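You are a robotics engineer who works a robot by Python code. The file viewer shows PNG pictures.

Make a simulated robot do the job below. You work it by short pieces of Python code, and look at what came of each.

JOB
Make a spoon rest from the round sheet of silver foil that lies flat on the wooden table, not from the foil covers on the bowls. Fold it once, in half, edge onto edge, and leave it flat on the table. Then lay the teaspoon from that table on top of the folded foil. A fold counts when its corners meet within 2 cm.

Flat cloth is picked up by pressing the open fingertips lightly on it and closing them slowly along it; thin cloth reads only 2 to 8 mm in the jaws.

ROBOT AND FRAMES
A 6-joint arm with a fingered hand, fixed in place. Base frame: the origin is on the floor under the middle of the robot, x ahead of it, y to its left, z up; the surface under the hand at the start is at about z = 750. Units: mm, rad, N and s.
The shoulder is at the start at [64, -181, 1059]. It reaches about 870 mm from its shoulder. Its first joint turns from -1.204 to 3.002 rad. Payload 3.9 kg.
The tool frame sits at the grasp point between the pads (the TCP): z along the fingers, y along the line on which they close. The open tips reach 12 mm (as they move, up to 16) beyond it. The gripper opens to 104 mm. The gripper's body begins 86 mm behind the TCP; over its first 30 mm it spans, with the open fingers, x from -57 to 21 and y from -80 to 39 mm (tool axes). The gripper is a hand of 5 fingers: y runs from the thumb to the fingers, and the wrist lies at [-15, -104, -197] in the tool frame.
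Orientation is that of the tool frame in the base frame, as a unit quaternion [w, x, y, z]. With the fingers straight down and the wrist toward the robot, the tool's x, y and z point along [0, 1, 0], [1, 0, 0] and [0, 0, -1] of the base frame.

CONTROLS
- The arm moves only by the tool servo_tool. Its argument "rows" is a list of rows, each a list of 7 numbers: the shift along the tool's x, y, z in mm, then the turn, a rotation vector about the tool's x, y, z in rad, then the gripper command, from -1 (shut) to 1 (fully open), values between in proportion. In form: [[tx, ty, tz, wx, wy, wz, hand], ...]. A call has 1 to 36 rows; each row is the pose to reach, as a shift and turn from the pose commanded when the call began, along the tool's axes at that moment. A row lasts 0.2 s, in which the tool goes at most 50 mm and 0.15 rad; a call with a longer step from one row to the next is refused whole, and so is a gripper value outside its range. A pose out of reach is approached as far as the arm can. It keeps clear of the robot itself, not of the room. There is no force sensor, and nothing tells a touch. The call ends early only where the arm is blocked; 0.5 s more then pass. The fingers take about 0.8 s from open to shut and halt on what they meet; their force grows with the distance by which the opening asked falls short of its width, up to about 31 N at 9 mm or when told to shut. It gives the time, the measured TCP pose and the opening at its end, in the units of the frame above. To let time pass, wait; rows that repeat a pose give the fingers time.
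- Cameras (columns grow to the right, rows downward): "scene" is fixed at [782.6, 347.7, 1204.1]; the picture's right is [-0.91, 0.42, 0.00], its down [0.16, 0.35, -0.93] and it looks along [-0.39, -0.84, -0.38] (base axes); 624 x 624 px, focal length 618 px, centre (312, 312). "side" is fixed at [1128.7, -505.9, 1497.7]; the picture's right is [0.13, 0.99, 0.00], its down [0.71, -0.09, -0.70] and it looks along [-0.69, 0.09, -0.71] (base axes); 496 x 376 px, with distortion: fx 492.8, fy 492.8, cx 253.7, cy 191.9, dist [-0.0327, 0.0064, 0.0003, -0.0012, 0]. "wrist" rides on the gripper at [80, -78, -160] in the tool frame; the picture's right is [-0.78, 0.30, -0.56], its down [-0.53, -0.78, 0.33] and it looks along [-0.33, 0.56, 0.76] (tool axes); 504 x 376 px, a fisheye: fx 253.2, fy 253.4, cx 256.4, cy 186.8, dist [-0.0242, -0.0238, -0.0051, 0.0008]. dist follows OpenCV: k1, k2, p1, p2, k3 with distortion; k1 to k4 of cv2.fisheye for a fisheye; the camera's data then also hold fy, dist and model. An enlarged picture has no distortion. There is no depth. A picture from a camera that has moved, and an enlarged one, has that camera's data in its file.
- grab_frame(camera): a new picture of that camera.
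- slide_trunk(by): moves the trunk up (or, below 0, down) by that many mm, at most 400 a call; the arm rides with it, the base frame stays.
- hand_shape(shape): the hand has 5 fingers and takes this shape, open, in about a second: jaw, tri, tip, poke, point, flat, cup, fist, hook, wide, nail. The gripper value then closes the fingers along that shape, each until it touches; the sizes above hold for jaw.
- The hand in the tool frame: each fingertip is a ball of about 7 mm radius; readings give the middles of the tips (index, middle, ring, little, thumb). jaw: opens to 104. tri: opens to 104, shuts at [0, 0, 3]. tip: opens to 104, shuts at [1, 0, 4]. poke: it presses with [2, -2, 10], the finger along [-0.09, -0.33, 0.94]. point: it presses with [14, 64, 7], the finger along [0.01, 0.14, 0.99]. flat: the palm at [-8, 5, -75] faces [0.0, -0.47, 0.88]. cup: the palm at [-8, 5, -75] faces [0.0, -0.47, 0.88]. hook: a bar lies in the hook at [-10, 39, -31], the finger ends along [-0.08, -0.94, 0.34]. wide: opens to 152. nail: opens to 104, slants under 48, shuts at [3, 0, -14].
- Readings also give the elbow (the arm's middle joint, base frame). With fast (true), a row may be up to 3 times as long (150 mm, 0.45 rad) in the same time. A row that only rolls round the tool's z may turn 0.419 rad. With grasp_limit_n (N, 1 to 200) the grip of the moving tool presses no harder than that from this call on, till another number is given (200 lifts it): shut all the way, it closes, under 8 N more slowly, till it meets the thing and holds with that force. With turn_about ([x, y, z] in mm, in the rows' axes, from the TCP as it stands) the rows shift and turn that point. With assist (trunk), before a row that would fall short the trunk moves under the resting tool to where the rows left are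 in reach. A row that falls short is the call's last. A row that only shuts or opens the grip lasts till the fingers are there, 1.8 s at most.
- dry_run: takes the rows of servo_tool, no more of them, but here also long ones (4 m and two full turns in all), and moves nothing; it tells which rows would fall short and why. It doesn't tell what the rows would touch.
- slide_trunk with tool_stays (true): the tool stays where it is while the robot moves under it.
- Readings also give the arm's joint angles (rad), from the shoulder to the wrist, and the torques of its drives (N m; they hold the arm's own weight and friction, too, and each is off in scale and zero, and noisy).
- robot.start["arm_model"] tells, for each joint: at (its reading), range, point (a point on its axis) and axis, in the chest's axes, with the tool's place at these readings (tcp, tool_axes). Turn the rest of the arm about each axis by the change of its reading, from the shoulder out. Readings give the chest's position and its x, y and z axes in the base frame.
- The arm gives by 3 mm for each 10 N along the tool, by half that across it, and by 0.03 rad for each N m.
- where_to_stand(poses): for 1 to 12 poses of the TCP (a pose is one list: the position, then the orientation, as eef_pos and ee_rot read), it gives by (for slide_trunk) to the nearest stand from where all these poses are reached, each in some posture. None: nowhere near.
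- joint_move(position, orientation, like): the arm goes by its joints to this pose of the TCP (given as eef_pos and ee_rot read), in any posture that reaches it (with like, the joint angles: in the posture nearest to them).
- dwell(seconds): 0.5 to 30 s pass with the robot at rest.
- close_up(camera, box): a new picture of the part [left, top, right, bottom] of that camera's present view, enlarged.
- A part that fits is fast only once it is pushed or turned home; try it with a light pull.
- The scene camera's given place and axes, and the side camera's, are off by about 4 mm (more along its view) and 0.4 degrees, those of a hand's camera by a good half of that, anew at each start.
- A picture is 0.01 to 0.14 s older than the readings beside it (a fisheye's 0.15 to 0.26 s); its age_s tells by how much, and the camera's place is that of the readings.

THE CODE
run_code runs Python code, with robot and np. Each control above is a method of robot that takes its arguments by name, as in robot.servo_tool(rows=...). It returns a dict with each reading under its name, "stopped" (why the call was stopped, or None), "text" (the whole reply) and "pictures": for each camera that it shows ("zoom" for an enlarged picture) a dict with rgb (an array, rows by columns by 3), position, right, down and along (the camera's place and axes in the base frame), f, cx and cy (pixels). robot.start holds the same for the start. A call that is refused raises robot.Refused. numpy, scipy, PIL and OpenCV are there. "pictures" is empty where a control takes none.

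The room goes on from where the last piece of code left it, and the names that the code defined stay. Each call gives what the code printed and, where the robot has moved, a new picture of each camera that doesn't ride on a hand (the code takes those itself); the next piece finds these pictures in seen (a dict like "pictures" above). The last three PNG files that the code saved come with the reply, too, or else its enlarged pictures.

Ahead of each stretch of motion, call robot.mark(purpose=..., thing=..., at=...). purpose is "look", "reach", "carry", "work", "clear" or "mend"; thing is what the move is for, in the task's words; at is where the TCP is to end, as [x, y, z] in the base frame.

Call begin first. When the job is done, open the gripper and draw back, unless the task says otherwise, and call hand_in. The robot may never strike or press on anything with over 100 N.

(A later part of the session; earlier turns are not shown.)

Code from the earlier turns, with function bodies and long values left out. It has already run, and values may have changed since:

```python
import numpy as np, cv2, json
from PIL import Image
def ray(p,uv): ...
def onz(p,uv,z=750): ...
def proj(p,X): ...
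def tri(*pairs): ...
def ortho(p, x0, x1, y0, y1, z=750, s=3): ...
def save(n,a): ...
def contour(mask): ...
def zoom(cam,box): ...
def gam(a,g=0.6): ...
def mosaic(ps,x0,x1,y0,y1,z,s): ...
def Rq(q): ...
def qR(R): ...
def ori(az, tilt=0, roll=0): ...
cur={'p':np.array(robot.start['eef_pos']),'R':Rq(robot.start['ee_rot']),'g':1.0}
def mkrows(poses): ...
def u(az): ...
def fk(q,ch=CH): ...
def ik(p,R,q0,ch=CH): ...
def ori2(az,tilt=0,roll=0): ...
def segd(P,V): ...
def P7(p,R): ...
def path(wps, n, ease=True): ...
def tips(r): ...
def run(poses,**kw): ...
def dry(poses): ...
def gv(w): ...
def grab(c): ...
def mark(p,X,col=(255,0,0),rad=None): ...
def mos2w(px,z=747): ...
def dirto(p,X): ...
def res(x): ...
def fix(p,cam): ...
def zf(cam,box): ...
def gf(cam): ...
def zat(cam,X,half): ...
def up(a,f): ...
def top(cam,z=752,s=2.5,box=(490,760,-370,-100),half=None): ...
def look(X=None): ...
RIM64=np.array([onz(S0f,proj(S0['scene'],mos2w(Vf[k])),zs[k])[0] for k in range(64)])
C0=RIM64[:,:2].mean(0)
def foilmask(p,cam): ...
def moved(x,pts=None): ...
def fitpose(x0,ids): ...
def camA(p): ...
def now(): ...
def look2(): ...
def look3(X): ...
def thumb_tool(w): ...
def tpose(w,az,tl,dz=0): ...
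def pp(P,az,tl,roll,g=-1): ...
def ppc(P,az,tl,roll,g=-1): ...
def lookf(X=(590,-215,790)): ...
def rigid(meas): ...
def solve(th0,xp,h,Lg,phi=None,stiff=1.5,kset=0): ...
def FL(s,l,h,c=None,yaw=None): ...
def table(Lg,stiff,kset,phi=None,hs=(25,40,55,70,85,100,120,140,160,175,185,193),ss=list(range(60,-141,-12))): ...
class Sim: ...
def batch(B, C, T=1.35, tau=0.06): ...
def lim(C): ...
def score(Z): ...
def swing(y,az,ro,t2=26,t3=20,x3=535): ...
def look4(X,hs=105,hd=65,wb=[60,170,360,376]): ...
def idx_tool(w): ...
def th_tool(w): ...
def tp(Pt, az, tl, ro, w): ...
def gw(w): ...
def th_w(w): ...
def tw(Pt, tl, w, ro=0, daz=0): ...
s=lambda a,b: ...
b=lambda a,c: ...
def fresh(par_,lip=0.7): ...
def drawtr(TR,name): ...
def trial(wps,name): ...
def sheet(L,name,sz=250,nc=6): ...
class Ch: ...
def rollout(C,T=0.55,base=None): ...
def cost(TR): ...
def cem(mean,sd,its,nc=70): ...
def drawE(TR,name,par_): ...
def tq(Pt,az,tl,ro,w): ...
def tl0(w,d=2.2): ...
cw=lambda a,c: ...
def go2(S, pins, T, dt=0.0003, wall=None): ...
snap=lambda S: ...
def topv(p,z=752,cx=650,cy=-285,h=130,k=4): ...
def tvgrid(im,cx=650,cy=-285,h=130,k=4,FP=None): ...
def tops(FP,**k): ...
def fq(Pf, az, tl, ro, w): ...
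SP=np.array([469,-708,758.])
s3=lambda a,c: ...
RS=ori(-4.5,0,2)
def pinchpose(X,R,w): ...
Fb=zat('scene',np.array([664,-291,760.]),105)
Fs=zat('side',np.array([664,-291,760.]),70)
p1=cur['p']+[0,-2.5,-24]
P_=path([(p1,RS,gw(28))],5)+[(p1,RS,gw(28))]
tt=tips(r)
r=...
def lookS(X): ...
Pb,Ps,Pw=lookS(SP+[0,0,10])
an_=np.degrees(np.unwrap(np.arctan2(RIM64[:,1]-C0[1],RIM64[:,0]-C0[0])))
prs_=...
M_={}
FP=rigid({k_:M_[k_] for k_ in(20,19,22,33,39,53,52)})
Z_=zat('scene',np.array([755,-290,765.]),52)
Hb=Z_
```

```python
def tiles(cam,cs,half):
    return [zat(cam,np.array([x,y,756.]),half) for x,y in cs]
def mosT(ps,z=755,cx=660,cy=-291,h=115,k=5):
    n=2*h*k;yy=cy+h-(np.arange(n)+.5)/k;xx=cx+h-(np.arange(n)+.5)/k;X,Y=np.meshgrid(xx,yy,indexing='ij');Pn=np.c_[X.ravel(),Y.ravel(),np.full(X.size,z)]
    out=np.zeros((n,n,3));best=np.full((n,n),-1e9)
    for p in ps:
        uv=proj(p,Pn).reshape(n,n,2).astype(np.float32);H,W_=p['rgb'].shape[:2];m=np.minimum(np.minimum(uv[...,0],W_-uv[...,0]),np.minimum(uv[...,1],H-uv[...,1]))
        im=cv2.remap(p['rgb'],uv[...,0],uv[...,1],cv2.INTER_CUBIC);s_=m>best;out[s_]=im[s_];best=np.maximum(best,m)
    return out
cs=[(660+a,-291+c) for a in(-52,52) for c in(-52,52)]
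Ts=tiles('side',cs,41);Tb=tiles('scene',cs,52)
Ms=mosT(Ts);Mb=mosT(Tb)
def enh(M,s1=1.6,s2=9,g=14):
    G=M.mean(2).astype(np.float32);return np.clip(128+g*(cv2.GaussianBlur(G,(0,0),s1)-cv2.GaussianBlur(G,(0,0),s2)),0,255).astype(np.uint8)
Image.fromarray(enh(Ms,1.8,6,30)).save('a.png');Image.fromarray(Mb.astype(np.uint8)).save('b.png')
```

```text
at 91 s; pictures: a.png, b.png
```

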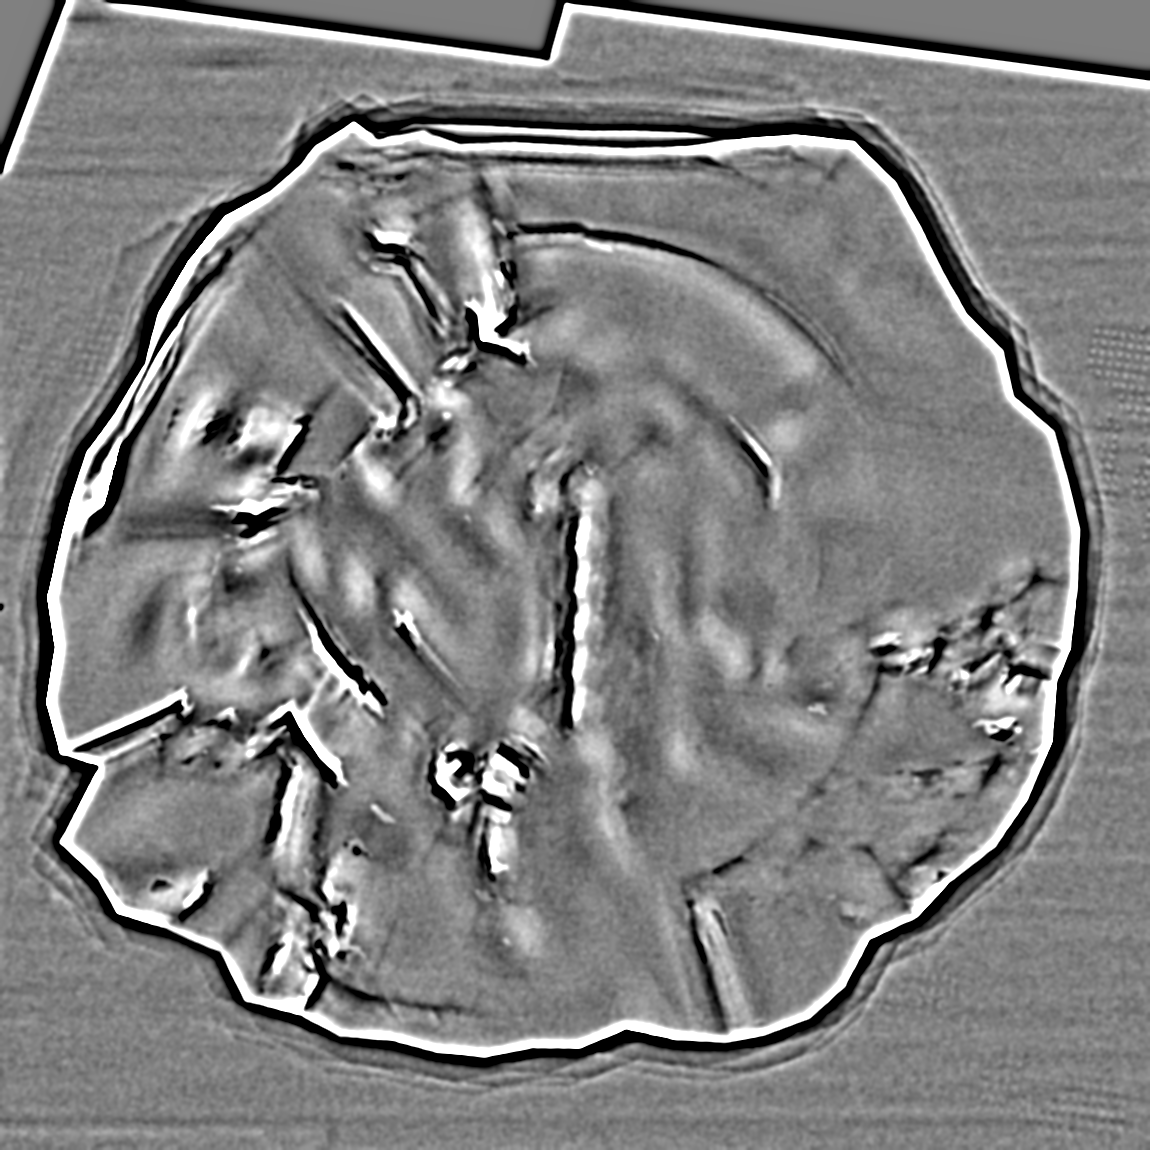

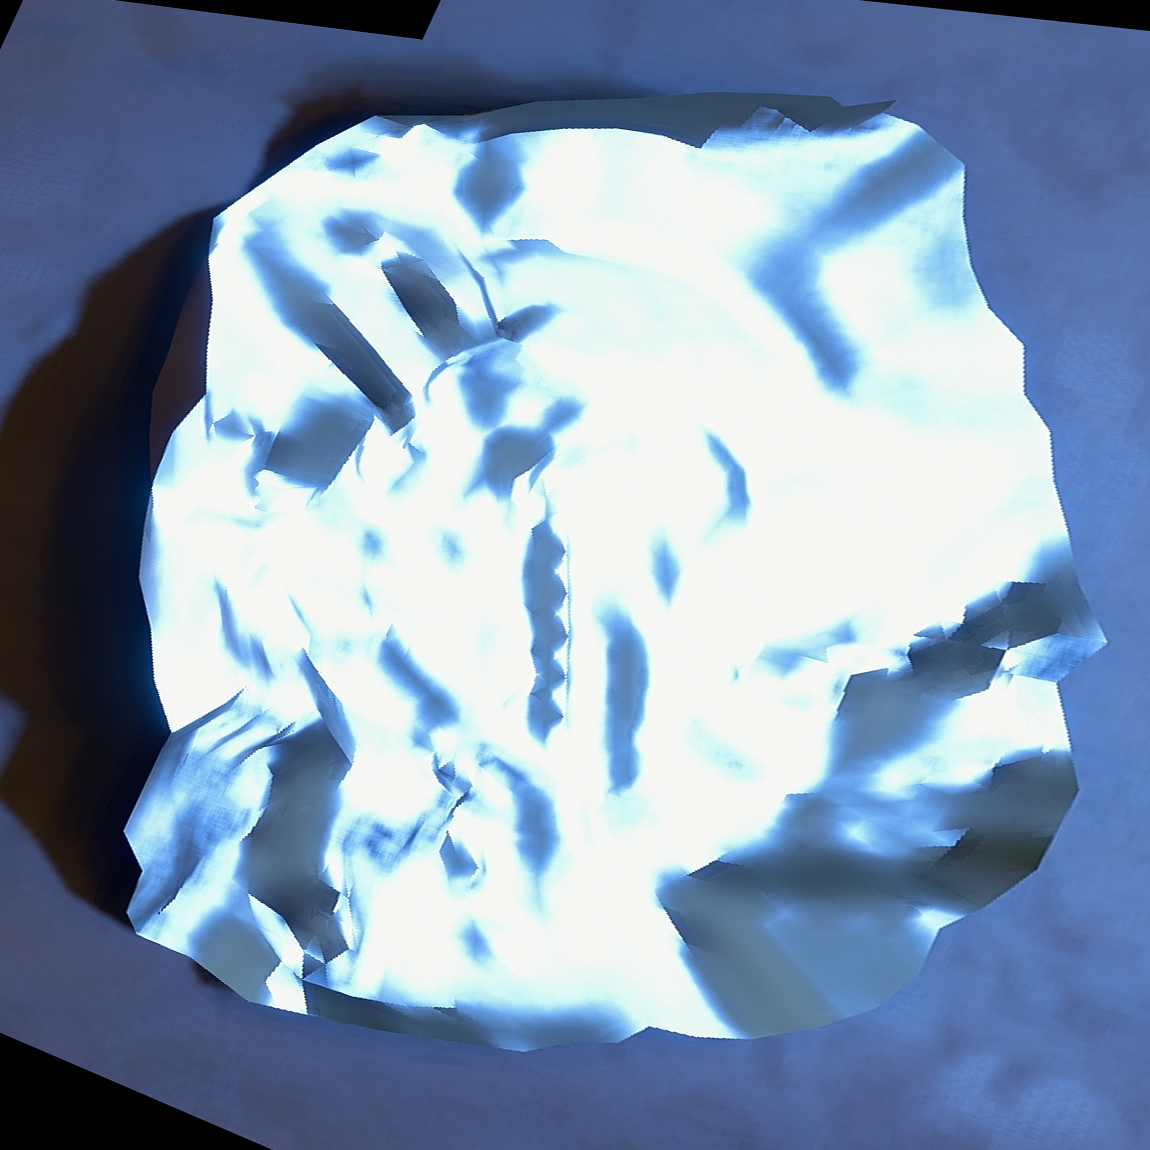

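```python
def onplane(p,uv,q,uva,uvb):
    da=ray(q,uva)[0];db=ray(q,uvb)[0];n=np.cross(da,db);d=ray(p,uv)[0];return p['position']+d*np.dot(q['position']-p['position'],n)/np.dot(d,n)
for uv in[(589,750),(565,660),(523,602),(495,520),(468,448),(450,343),(462,327),(442,287)]:
    X_=onplane(Hb,b(*uv),Fs,s(500,771),s(745,738));print(uv,X_.round(1),(proj(Fs,X_)*2.2).round(0))
print('root',onz(Fs,np.array([s(520,772),s(650,764),s(800,742)]),753).round(1))
Z_=zat('side',np.array([752,-295,760.]),41);save('b.png',up(gam(Z_['rgb']),2.6))
```

```text
(589, 750) [ 752.6 -235.6  766.5] [[909. 716.]]
(565, 660) [ 752.6 -253.6  766.3] [[827. 727.]]
(523, 602) [ 756.  -257.6  772.8] [[819. 728.]]
(495, 520) [ 756.9 -272.9  774.2] [[750. 738.]]
(468, 448) [ 758.  -286.   776.1] [[692. 745.]]
(450, 343) [ 756.9 -313.2  773.4] [[562. 763.]]
(462, 327) [ 754.7 -322.9  769. ] [[511. 770.]]
(442, 287) [ 756.  -329.1  771.4] [[485. 773.]]
root [[ 747.4 -317.2  753. ]
 [ 749.2 -289.2  753. ]
 [ 748.5 -255.8  753. ]]
at 91 s; pictures: b.png
```

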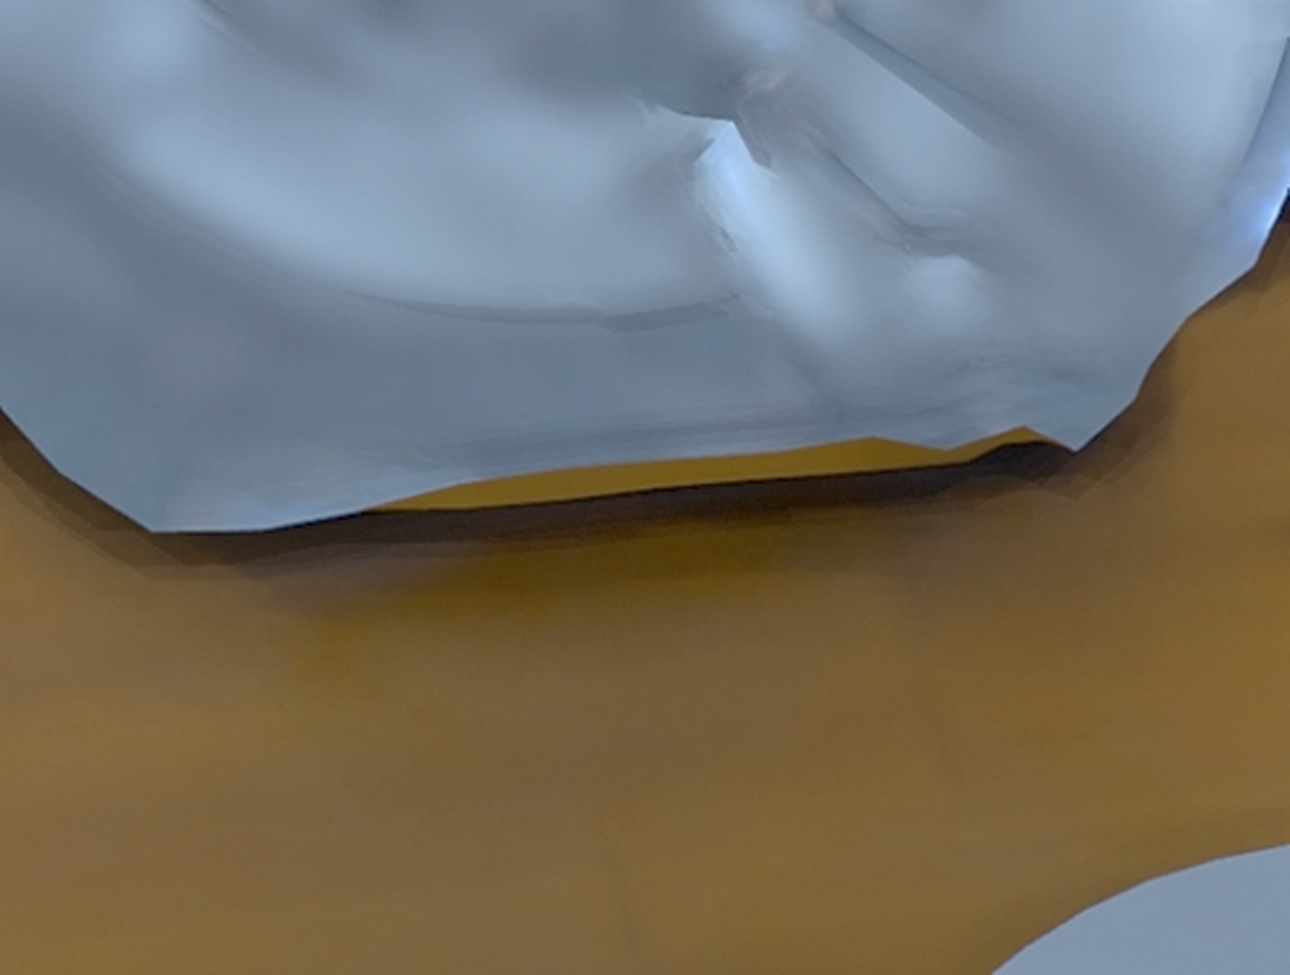

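```python
RP_=ori(7.5,0,2);PS=np.array([565.2,-353.2,763.0])
robot.mark(purpose='carry',thing='teaspoon, as a stop at the near rim of the foil',at=[float(v) for v in PS])
W0=zf('wrist',[170,130,320,280])
r=run([(p1+[0,0,z_],RS,-1.0) for z_ in(4,10,16)],grasp_limit_n=5)
Pb,Ps,Pw=lookS(SP+[0,0,20])
```

```text
stopped None t 92.4 pos [469.9, -703.1, 781.0] err [0.01 0.22 1.2 ] roterr [ 0.33  0.18 -0.11] w 0.2
 tips [[6.7, 6.1, 5.6], [-10.9, 5.5, 4.1], [-27.3, 0.9, -0.6], [-42.9, 1.7, -11.5], [1.4, -10.3, 3.0]]
 tips base [[476.5, -696.7, 775.6], [474.5, -714.2, 776.5], [468.7, -730.4, 780.6], [459.7, -700.8, 778.1]]
 tq [6.79, 19.67, 0.27, 4.39, -0.52, 0.69, -0.17] chest [26.9, -5.4, 1067.0]
at 92 s; pictures: scene, side, a.png, b.png, c.png
```

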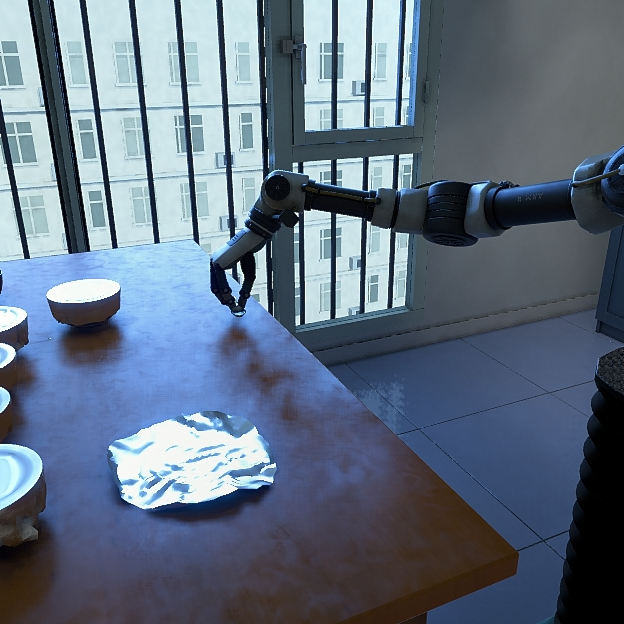

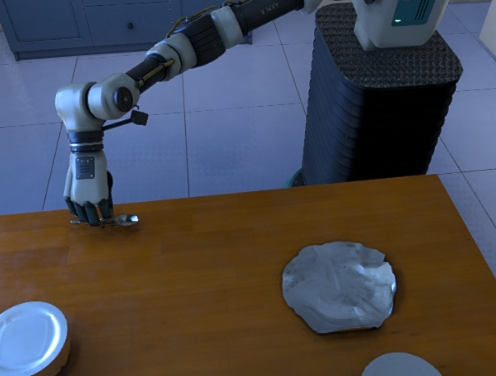

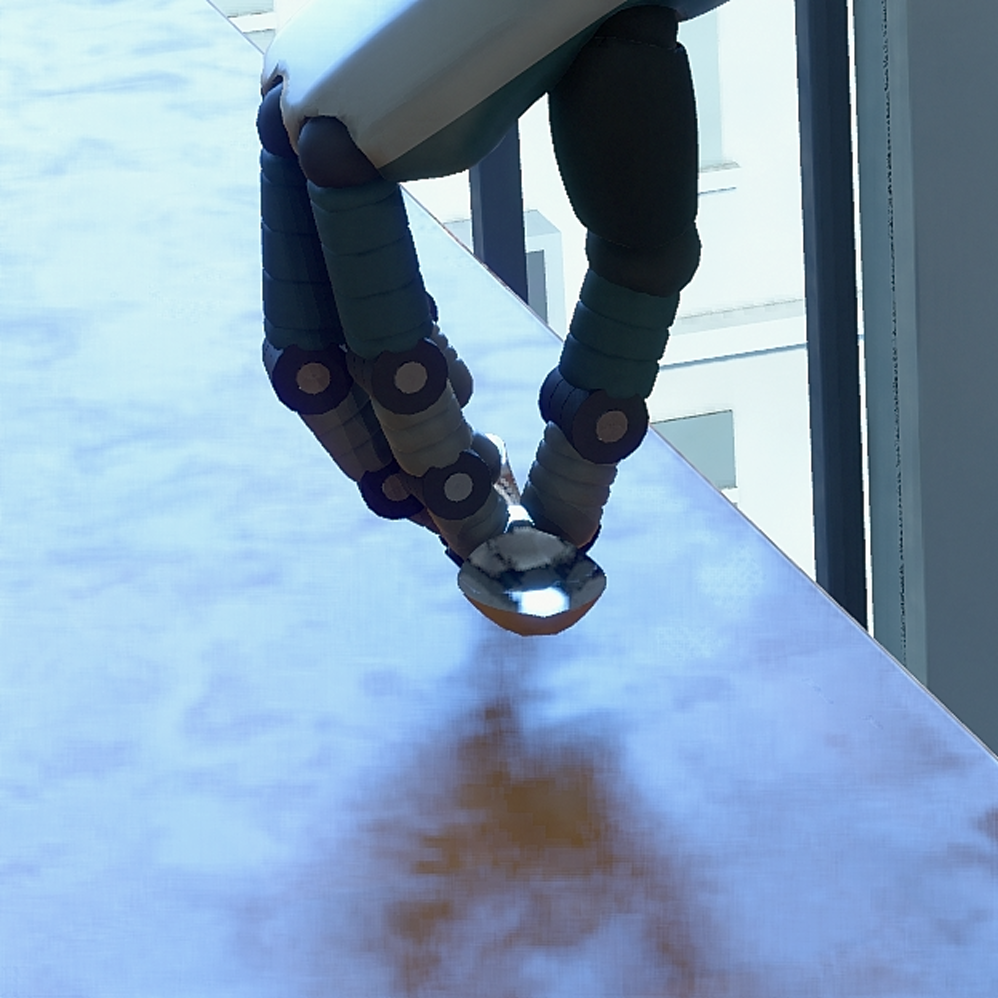

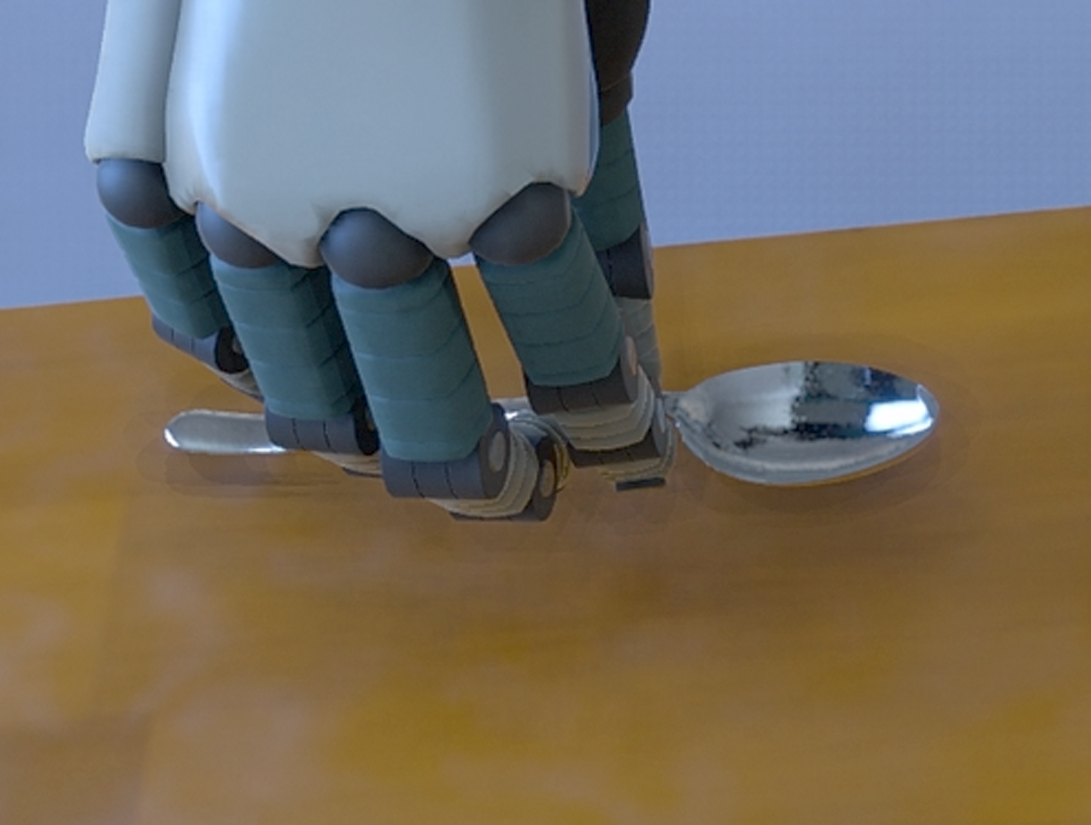

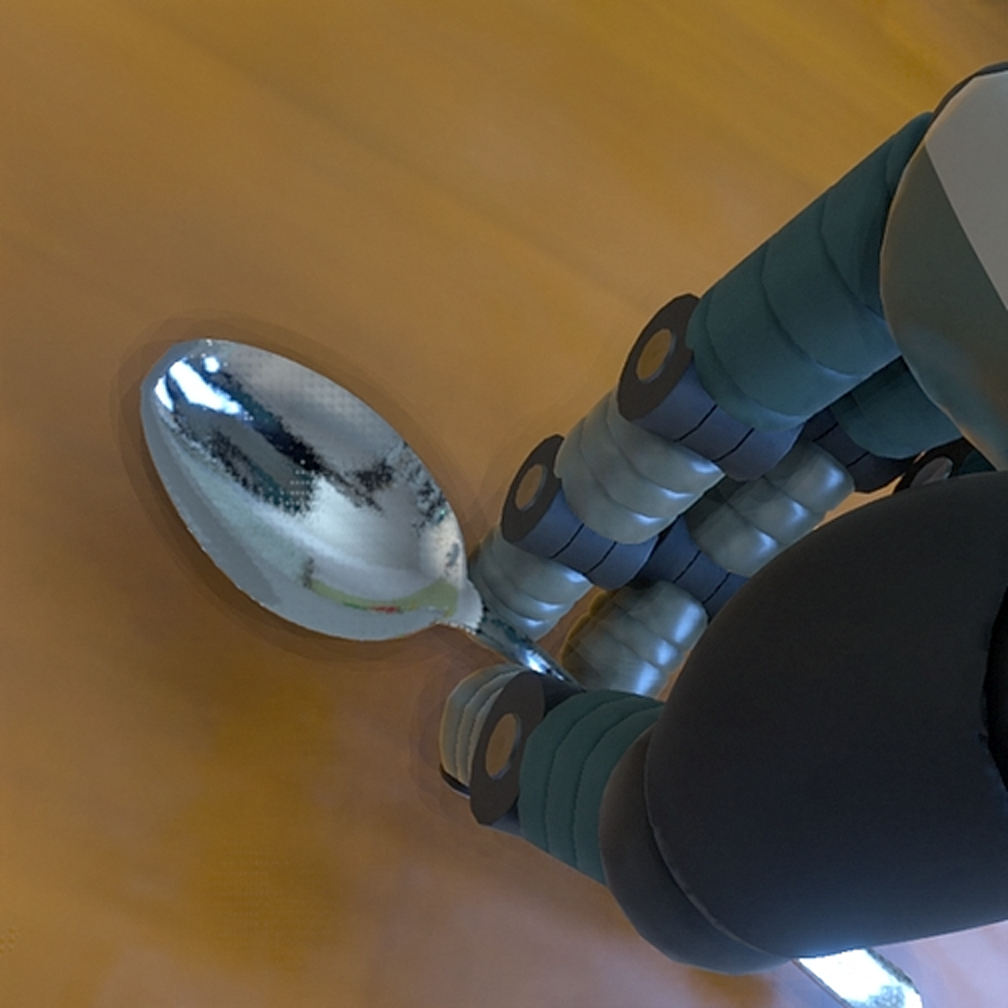

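```python
print('end',tri((Pb,b(478,432)),(Ps,s(165,434))),'tip',tri((Pb,b(540,617)),(Ps,s(938,418)),(Pw,cw(157,358))))
wp=[(np.array([478,-672,798.]),ori(-3,0,2),-1.),(np.array([516,-540,802.]),ori(2,0,2),-1.),(np.array([554,-400,795.]),ori(7,0,2),-1.),(PS+[0,0,14],RP_,-1.)]
P_=path(wp,14);print(np.round([p_[0] for p_ in P_]))
if dry(P_+[(PS,RP_,-1.)]):
    r=run(P_,grasp_limit_n=5);Pb,Ps,Pw=lookS(np.array([565,-350,768.]))
```

```text
end (array([ 452.56, -778.47,  766.74]), [0.5930857782454023, 0.5930857782453286]) tip (array([ 481.33, -643.68,  781.05]), [0.9401100203130782, 1.140137023418294, 0.8334660892382718])
[[ 472. -695.  785.]
 [ 476. -681.  794.]
 [ 481. -661.  802.]
 [ 488. -635.  807.]
 [ 497. -603.  807.]
 [ 508. -568.  804.]
 [ 519. -531.  802.]
 [ 529. -494.  802.]
 [ 539. -459.  803.]
 [ 547. -428.  801.]
 [ 554. -401.  795.]
 [ 559. -379.  788.]
 [ 563. -363.  781.]
 [ 565. -353.  777.]]
every row is in reach
stopped None t 96.4 pos [563.3, -352.5, 777.3] err [-1.9  0.7  0.3] roterr [0.17 0.29 0.12] w 0.2
 tips [[5.0, 4.9, 4.7], [-10.9, 5.5, 4.1], [-27.3, 0.9, -0.6], [-42.9, 1.7, -11.5], [-0.1, -10.0, 3.4]]
 tips base [[567.5, -346.7, 772.8], [570.1, -362.4, 772.8], [567.7, -379.5, 776.8], [553.4, -353.8, 773.9]]
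 tq [11.01, 8.62, 0.33, 6.08, -0.84, 0.69, -0.22] chest [28.2, -3.0, 1066.8]
at 96 s; pictures: scene, side, a.png, b.png, c.png
```

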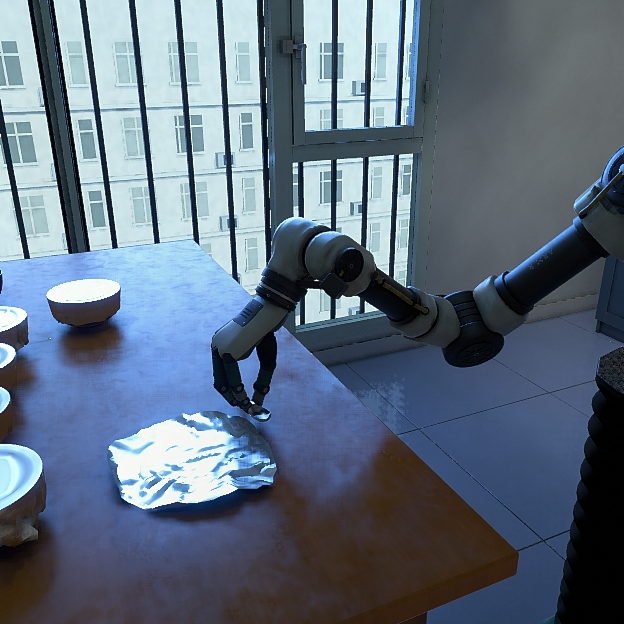

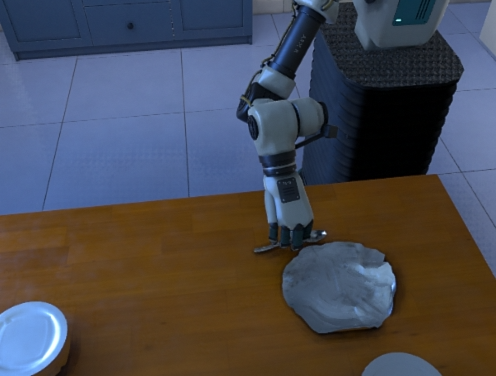

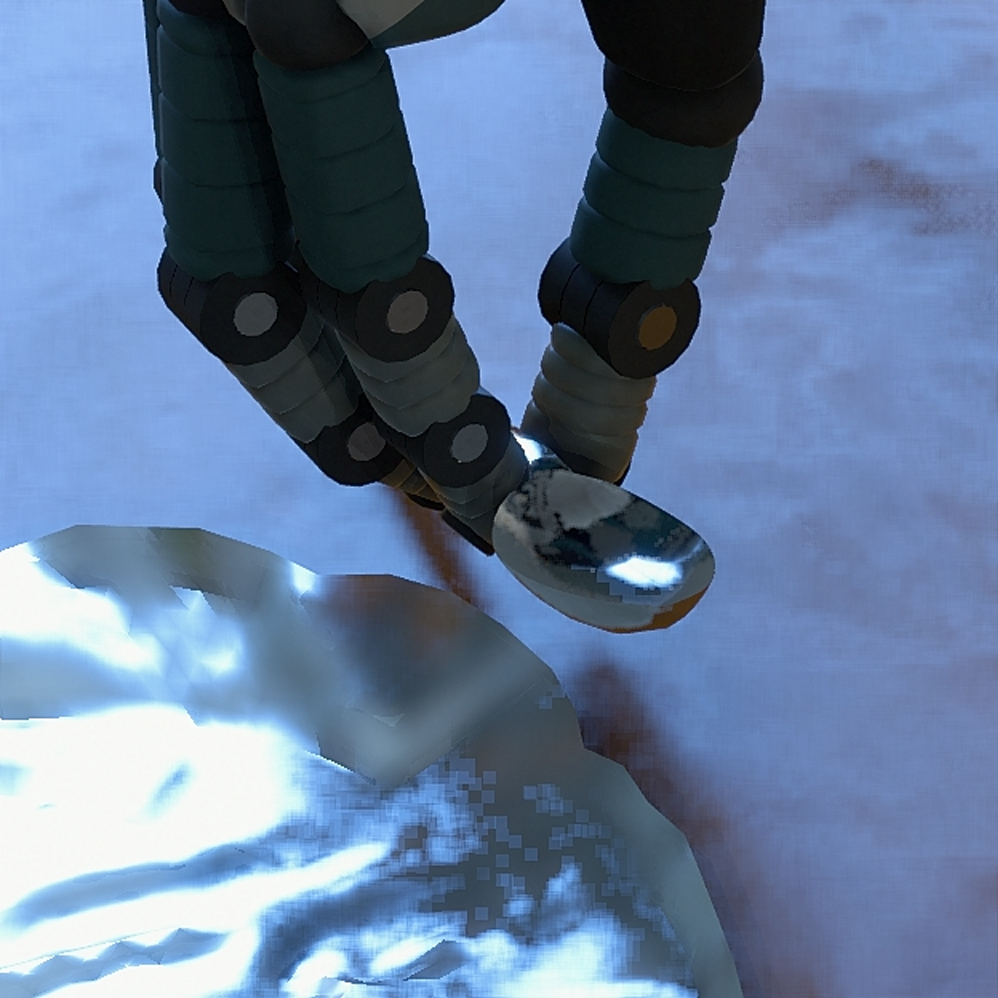

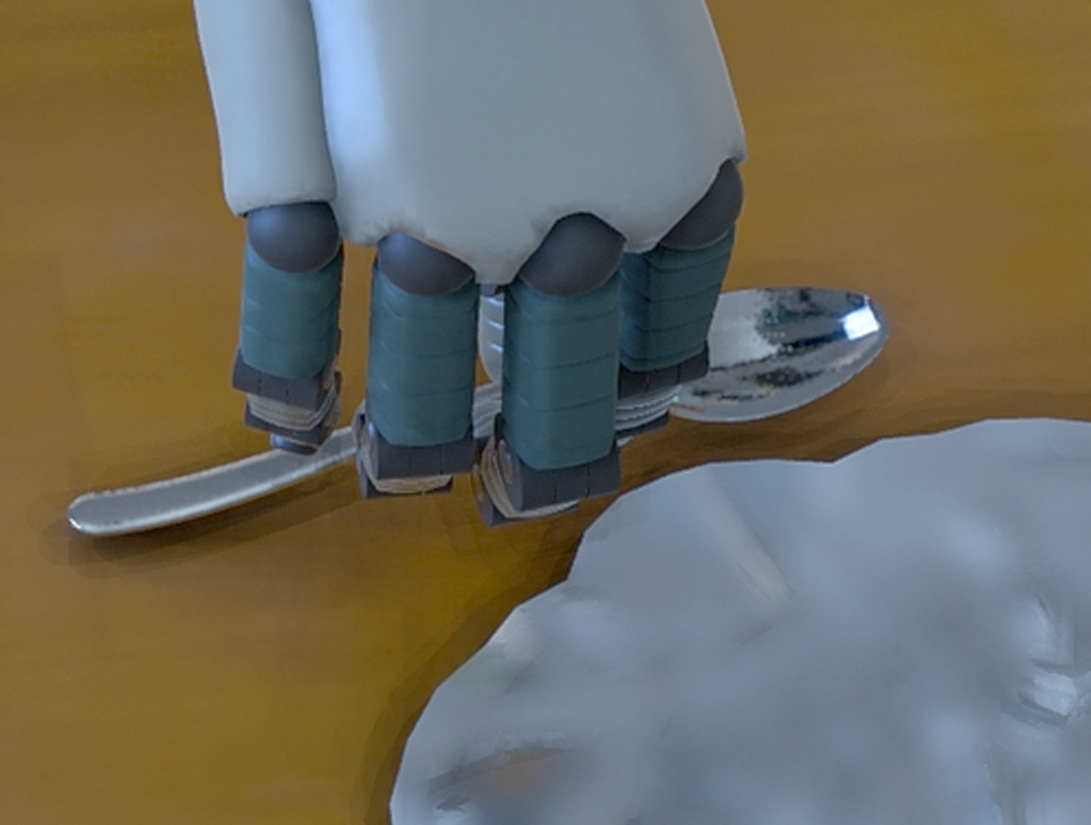

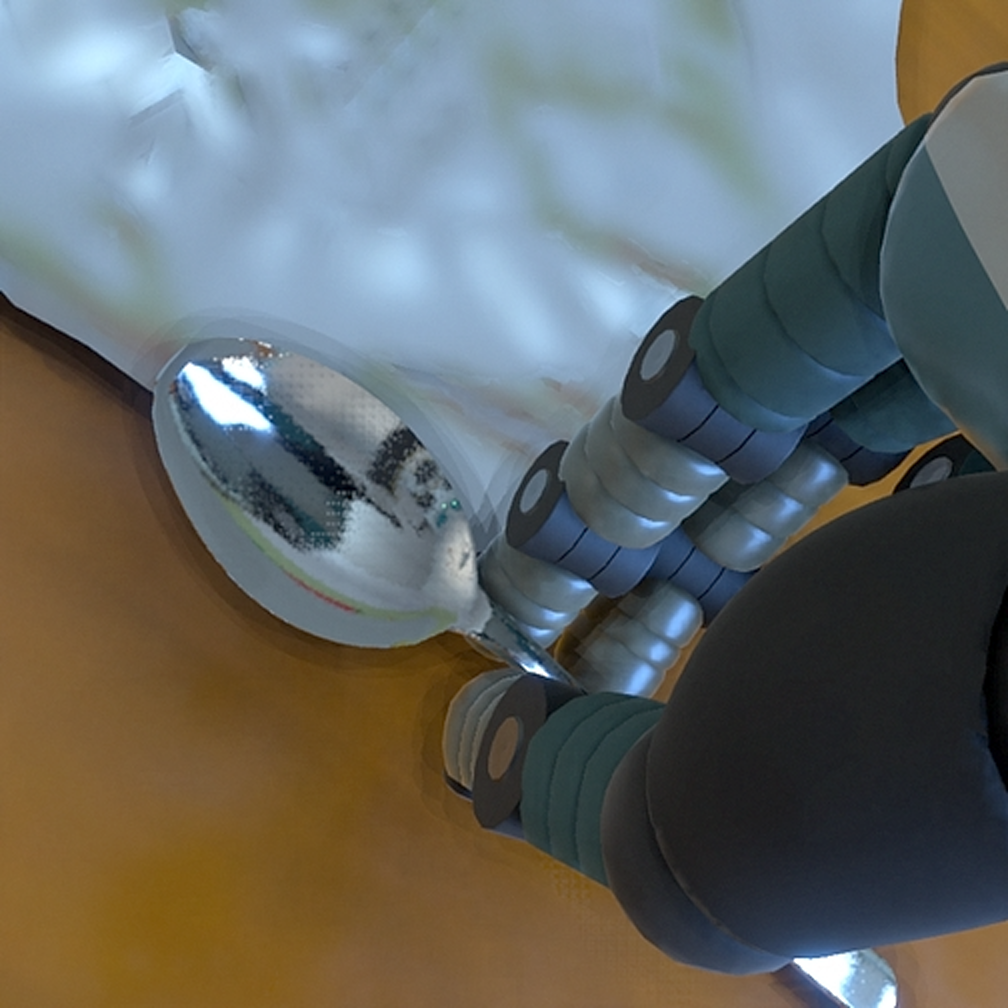

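```python
T_=tri((Pb,b(685,594)),(Ps,s(889,318)),(Pw,cw(170,355)));J_=tri((Pb,b(548,470)),(Pw,cw(472,605)));print('tip',T_,'junction',J_)
print('end',[onz(Ps,s(70,516)[None],z_).round(1) for z_ in(753,758)],np.linalg.norm(onz(Ps,s(70,516)[None],753)[0]-T_[0]))
print('rim33',tri((Pb,b(582,748)),(Ps,s(833,463))),'rim36',tri((Pb,b(520,640)),(Ps,s(700,463))),'rim35',tri((Pb,b(565,693)),(Ps,s(765,461))))
```

```text
tip (array([ 560.7 , -292.99,  783.38]), [1.7887817843514962, 1.3848158950562375, 1.065396547864747]) junction (array([ 562.04, -339.24,  778.45]), [0.052700826703723516, 0.05270082670364217])
end [array([[ 561.8, -429. ,  753. ]]), array([[ 565.6, -429.5,  758. ]])] 139.36731898389
rim33 (array([ 571.34, -301.73,  757.67]), [0.005331147866387841, 0.005331147866495746]) rim36 (array([ 571.79, -324.75,  761.81]), [0.22484920221023236, 0.22484920221028537]) rim35 (array([ 569.9 , -313.21,  758.94]), [0.37821191305271923, 0.3782119130527155])
at 96 s; pictures: none, as the robot has not moved
```

```python
PS=cur['p']+[1.6,0,-13.3]
r=run(path([(PS,RP_,-1.)],4)+[(PS,RP_,-1.)],grasp_limit_n=5)
Pb,Ps,Pw=lookS(np.array([565,-350,768.]))
```

```text
stopped None t 97.5 pos [563.7, -350.4, 764.0] err [-3.1  2.8  0.3] roterr [0.1  0.2  0.12] w 0.2
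 tips [[5.0, 4.9, 4.7], [-10.1, 5.5, 4.8], [-27.3, 0.9, -0.6], [-42.9, 1.7, -11.5], [-0.1, -11.6, 2.9]]
 tips base [[567.9, -344.6, 759.5], [570.4, -359.5, 758.8], [568.1, -377.4, 763.6], [552.2, -351.9, 761.1]]
 tq [9.59, 8.17, 0.3, 5.91, -0.76, 0.62, -0.2] chest [28.0, -2.8, 1066.8]
at 97 s; pictures: scene, side, a.png, b.png, c.png
```

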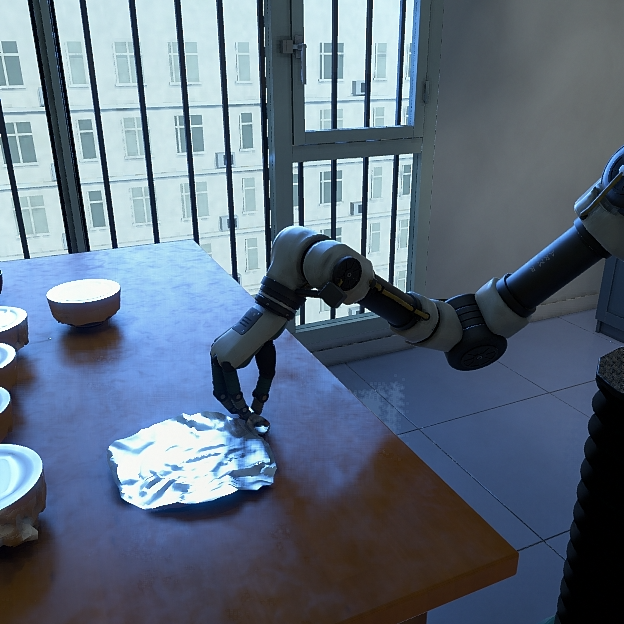

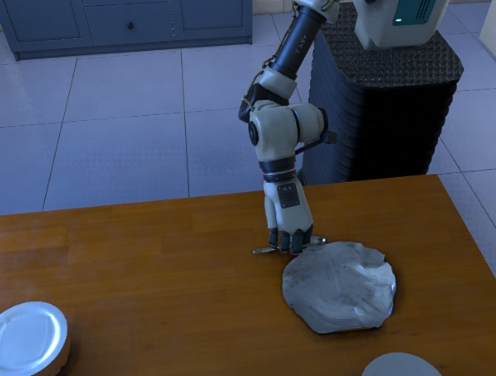

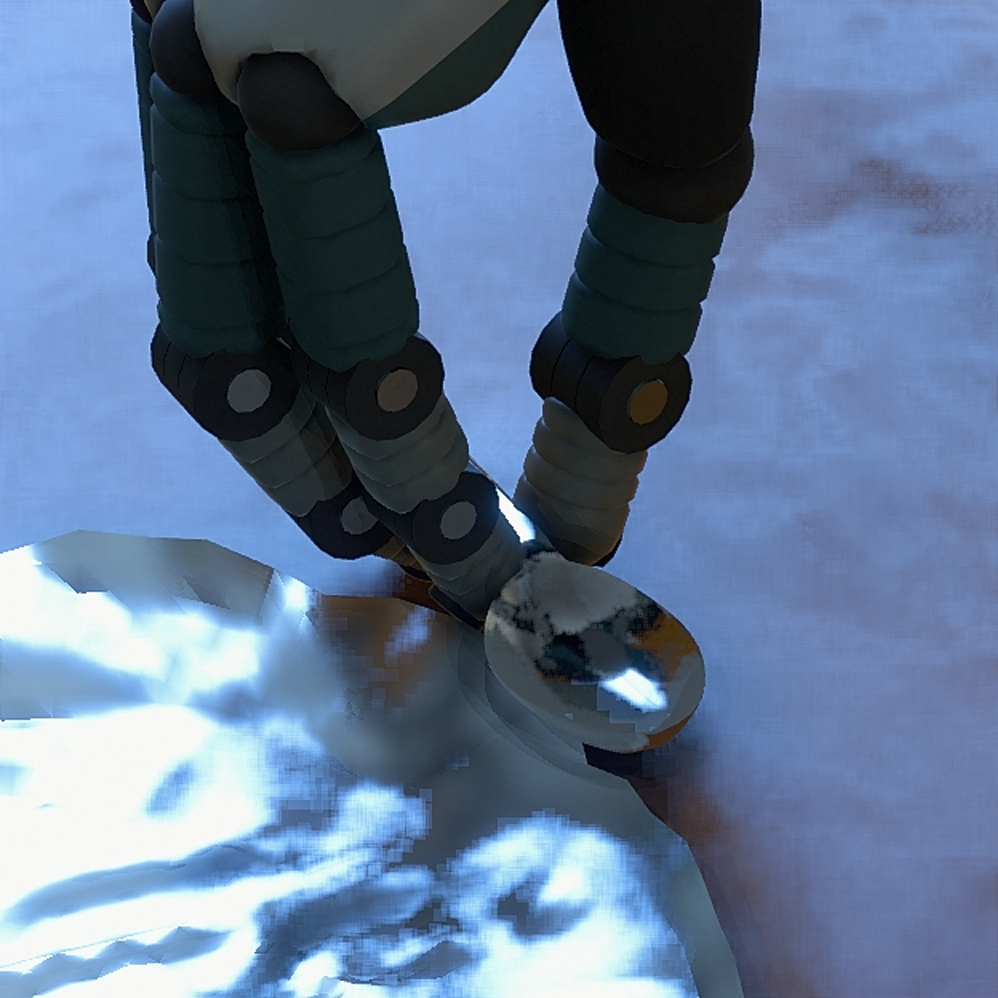

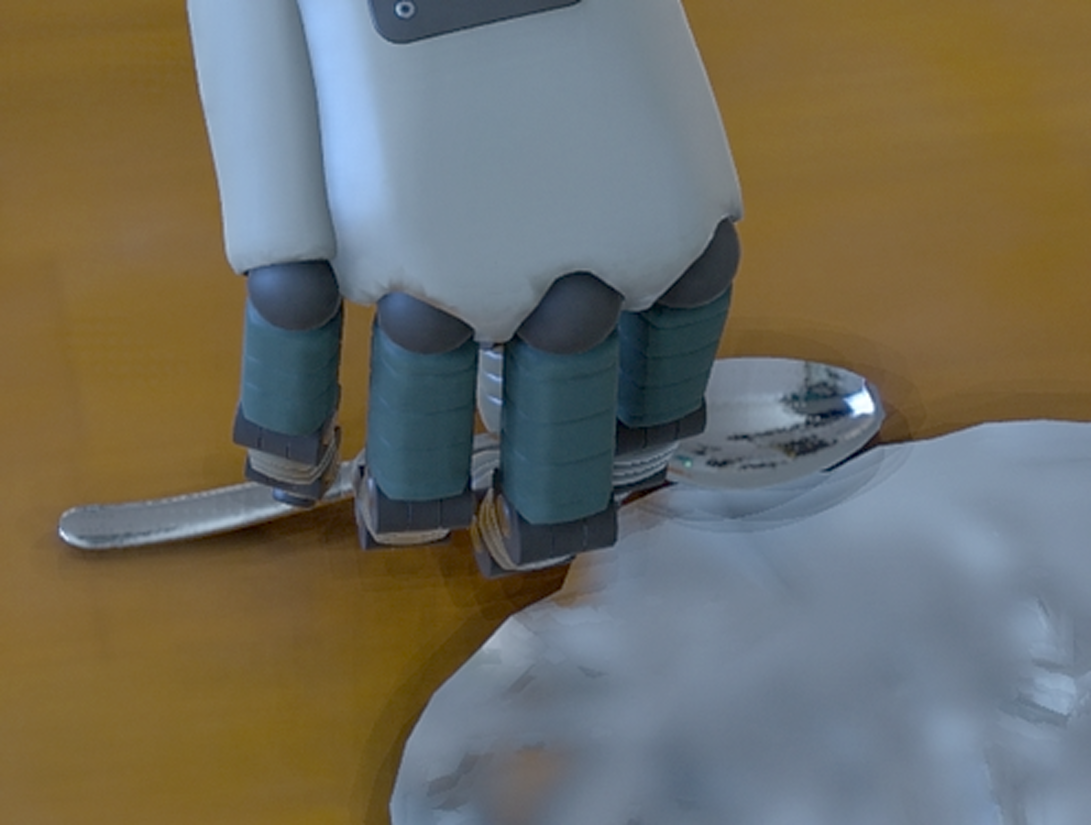

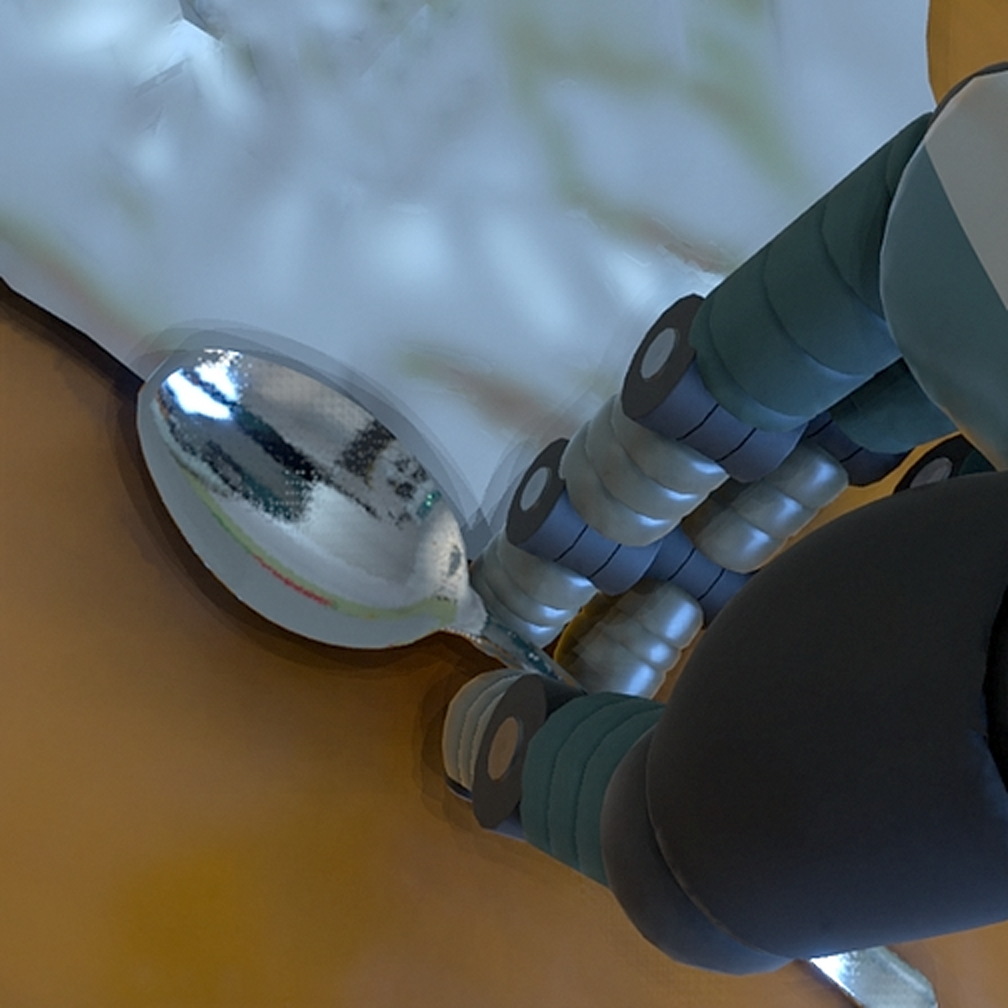

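```python
robot.mark(purpose='clear',thing='teaspoon',at=[float(v) for v in PS+[-3,0,18]])
P_=[(PS,RP_,gw(5)),(PS+[-1.5,0,0.5],RP_,gw(10)),(PS+[-3,0,3],RP_,gw(14)),(PS+[-3,0,10],RP_,gw(14)),(PS+[-2,1,20],RP_,gw(14))]
r=run(P_,grasp_limit_n=2)
RH=ori(2,0,0);GH=np.array([752,-272,762.5])
wp=[(np.array([600,-332,806.]),ori(7,0,1),gw(20)),(np.array([700,-285,808.]),ori(4,0,0),gw(20)),pinchpose(GH+[3,0,24],RH,20)]
P_=path(wp,11)
if dry(P_+[pinchpose(GH,RH,20)]):
    robot.mark(purpose='reach',thing='far rim of the silver foil',at=[float(v) for v in pinchpose(GH,RH,20)[0]])
    r=run(P_,grasp_limit_n=2)
    Pb,Ps,Pw=lookS(np.array([752,-272,772.]));Q_=zat('scene',np.array([565,-330,760.]),52)
```

```text
stopped None t 99.3 pos [562.3, -352.6, 784.2] err [-2.5 -0.4  0.5] roterr [0.17 0.29 0.12] w 11.7
 tips [[6.7, 14.1, 3.1], [-11.4, 14.1, 4.1], [-26.8, 14.2, 0.3], [-42.6, 16.8, -12.9], [-0.3, -14.9, 2.5]]
 tips base [[575.4, -344.0, 781.3], [577.7, -361.9, 779.6], [579.8, -377.3, 782.8], [547.5, -354.7, 781.7]]
 tq [10.85, 9.49, 0.37, 5.85, -0.7, 0.58, -0.18] chest [28.1, -2.8, 1066.8]
every row is in reach
stopped None t 102.4 pos [753.4, -271.3, 789.0] err [-3.2  0.4  0.7] roterr [-0.24 -0.09  0.06] w 16.7
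 tips [[6.0, 17.4, 4.2], [-10.4, 16.4, 4.2], [-27.0, 18.1, 1.2], [-43.7, 18.7, -11.5], [-0.5, -17.0, 2.5]]
 tips base [[770.6, -264.7, 784.9], [770.2, -281.1, 784.9], [772.4, -297.7, 787.9], [736.4, -272.4, 786.4]]
 tq [19.78, 1.85, 0.38, 7.83, -0.86, 0.77, -0.2] chest [29.2, -3.0, 1067.5]
at 102 s; pictures: scene, side, a.png, b.png, c.png
```

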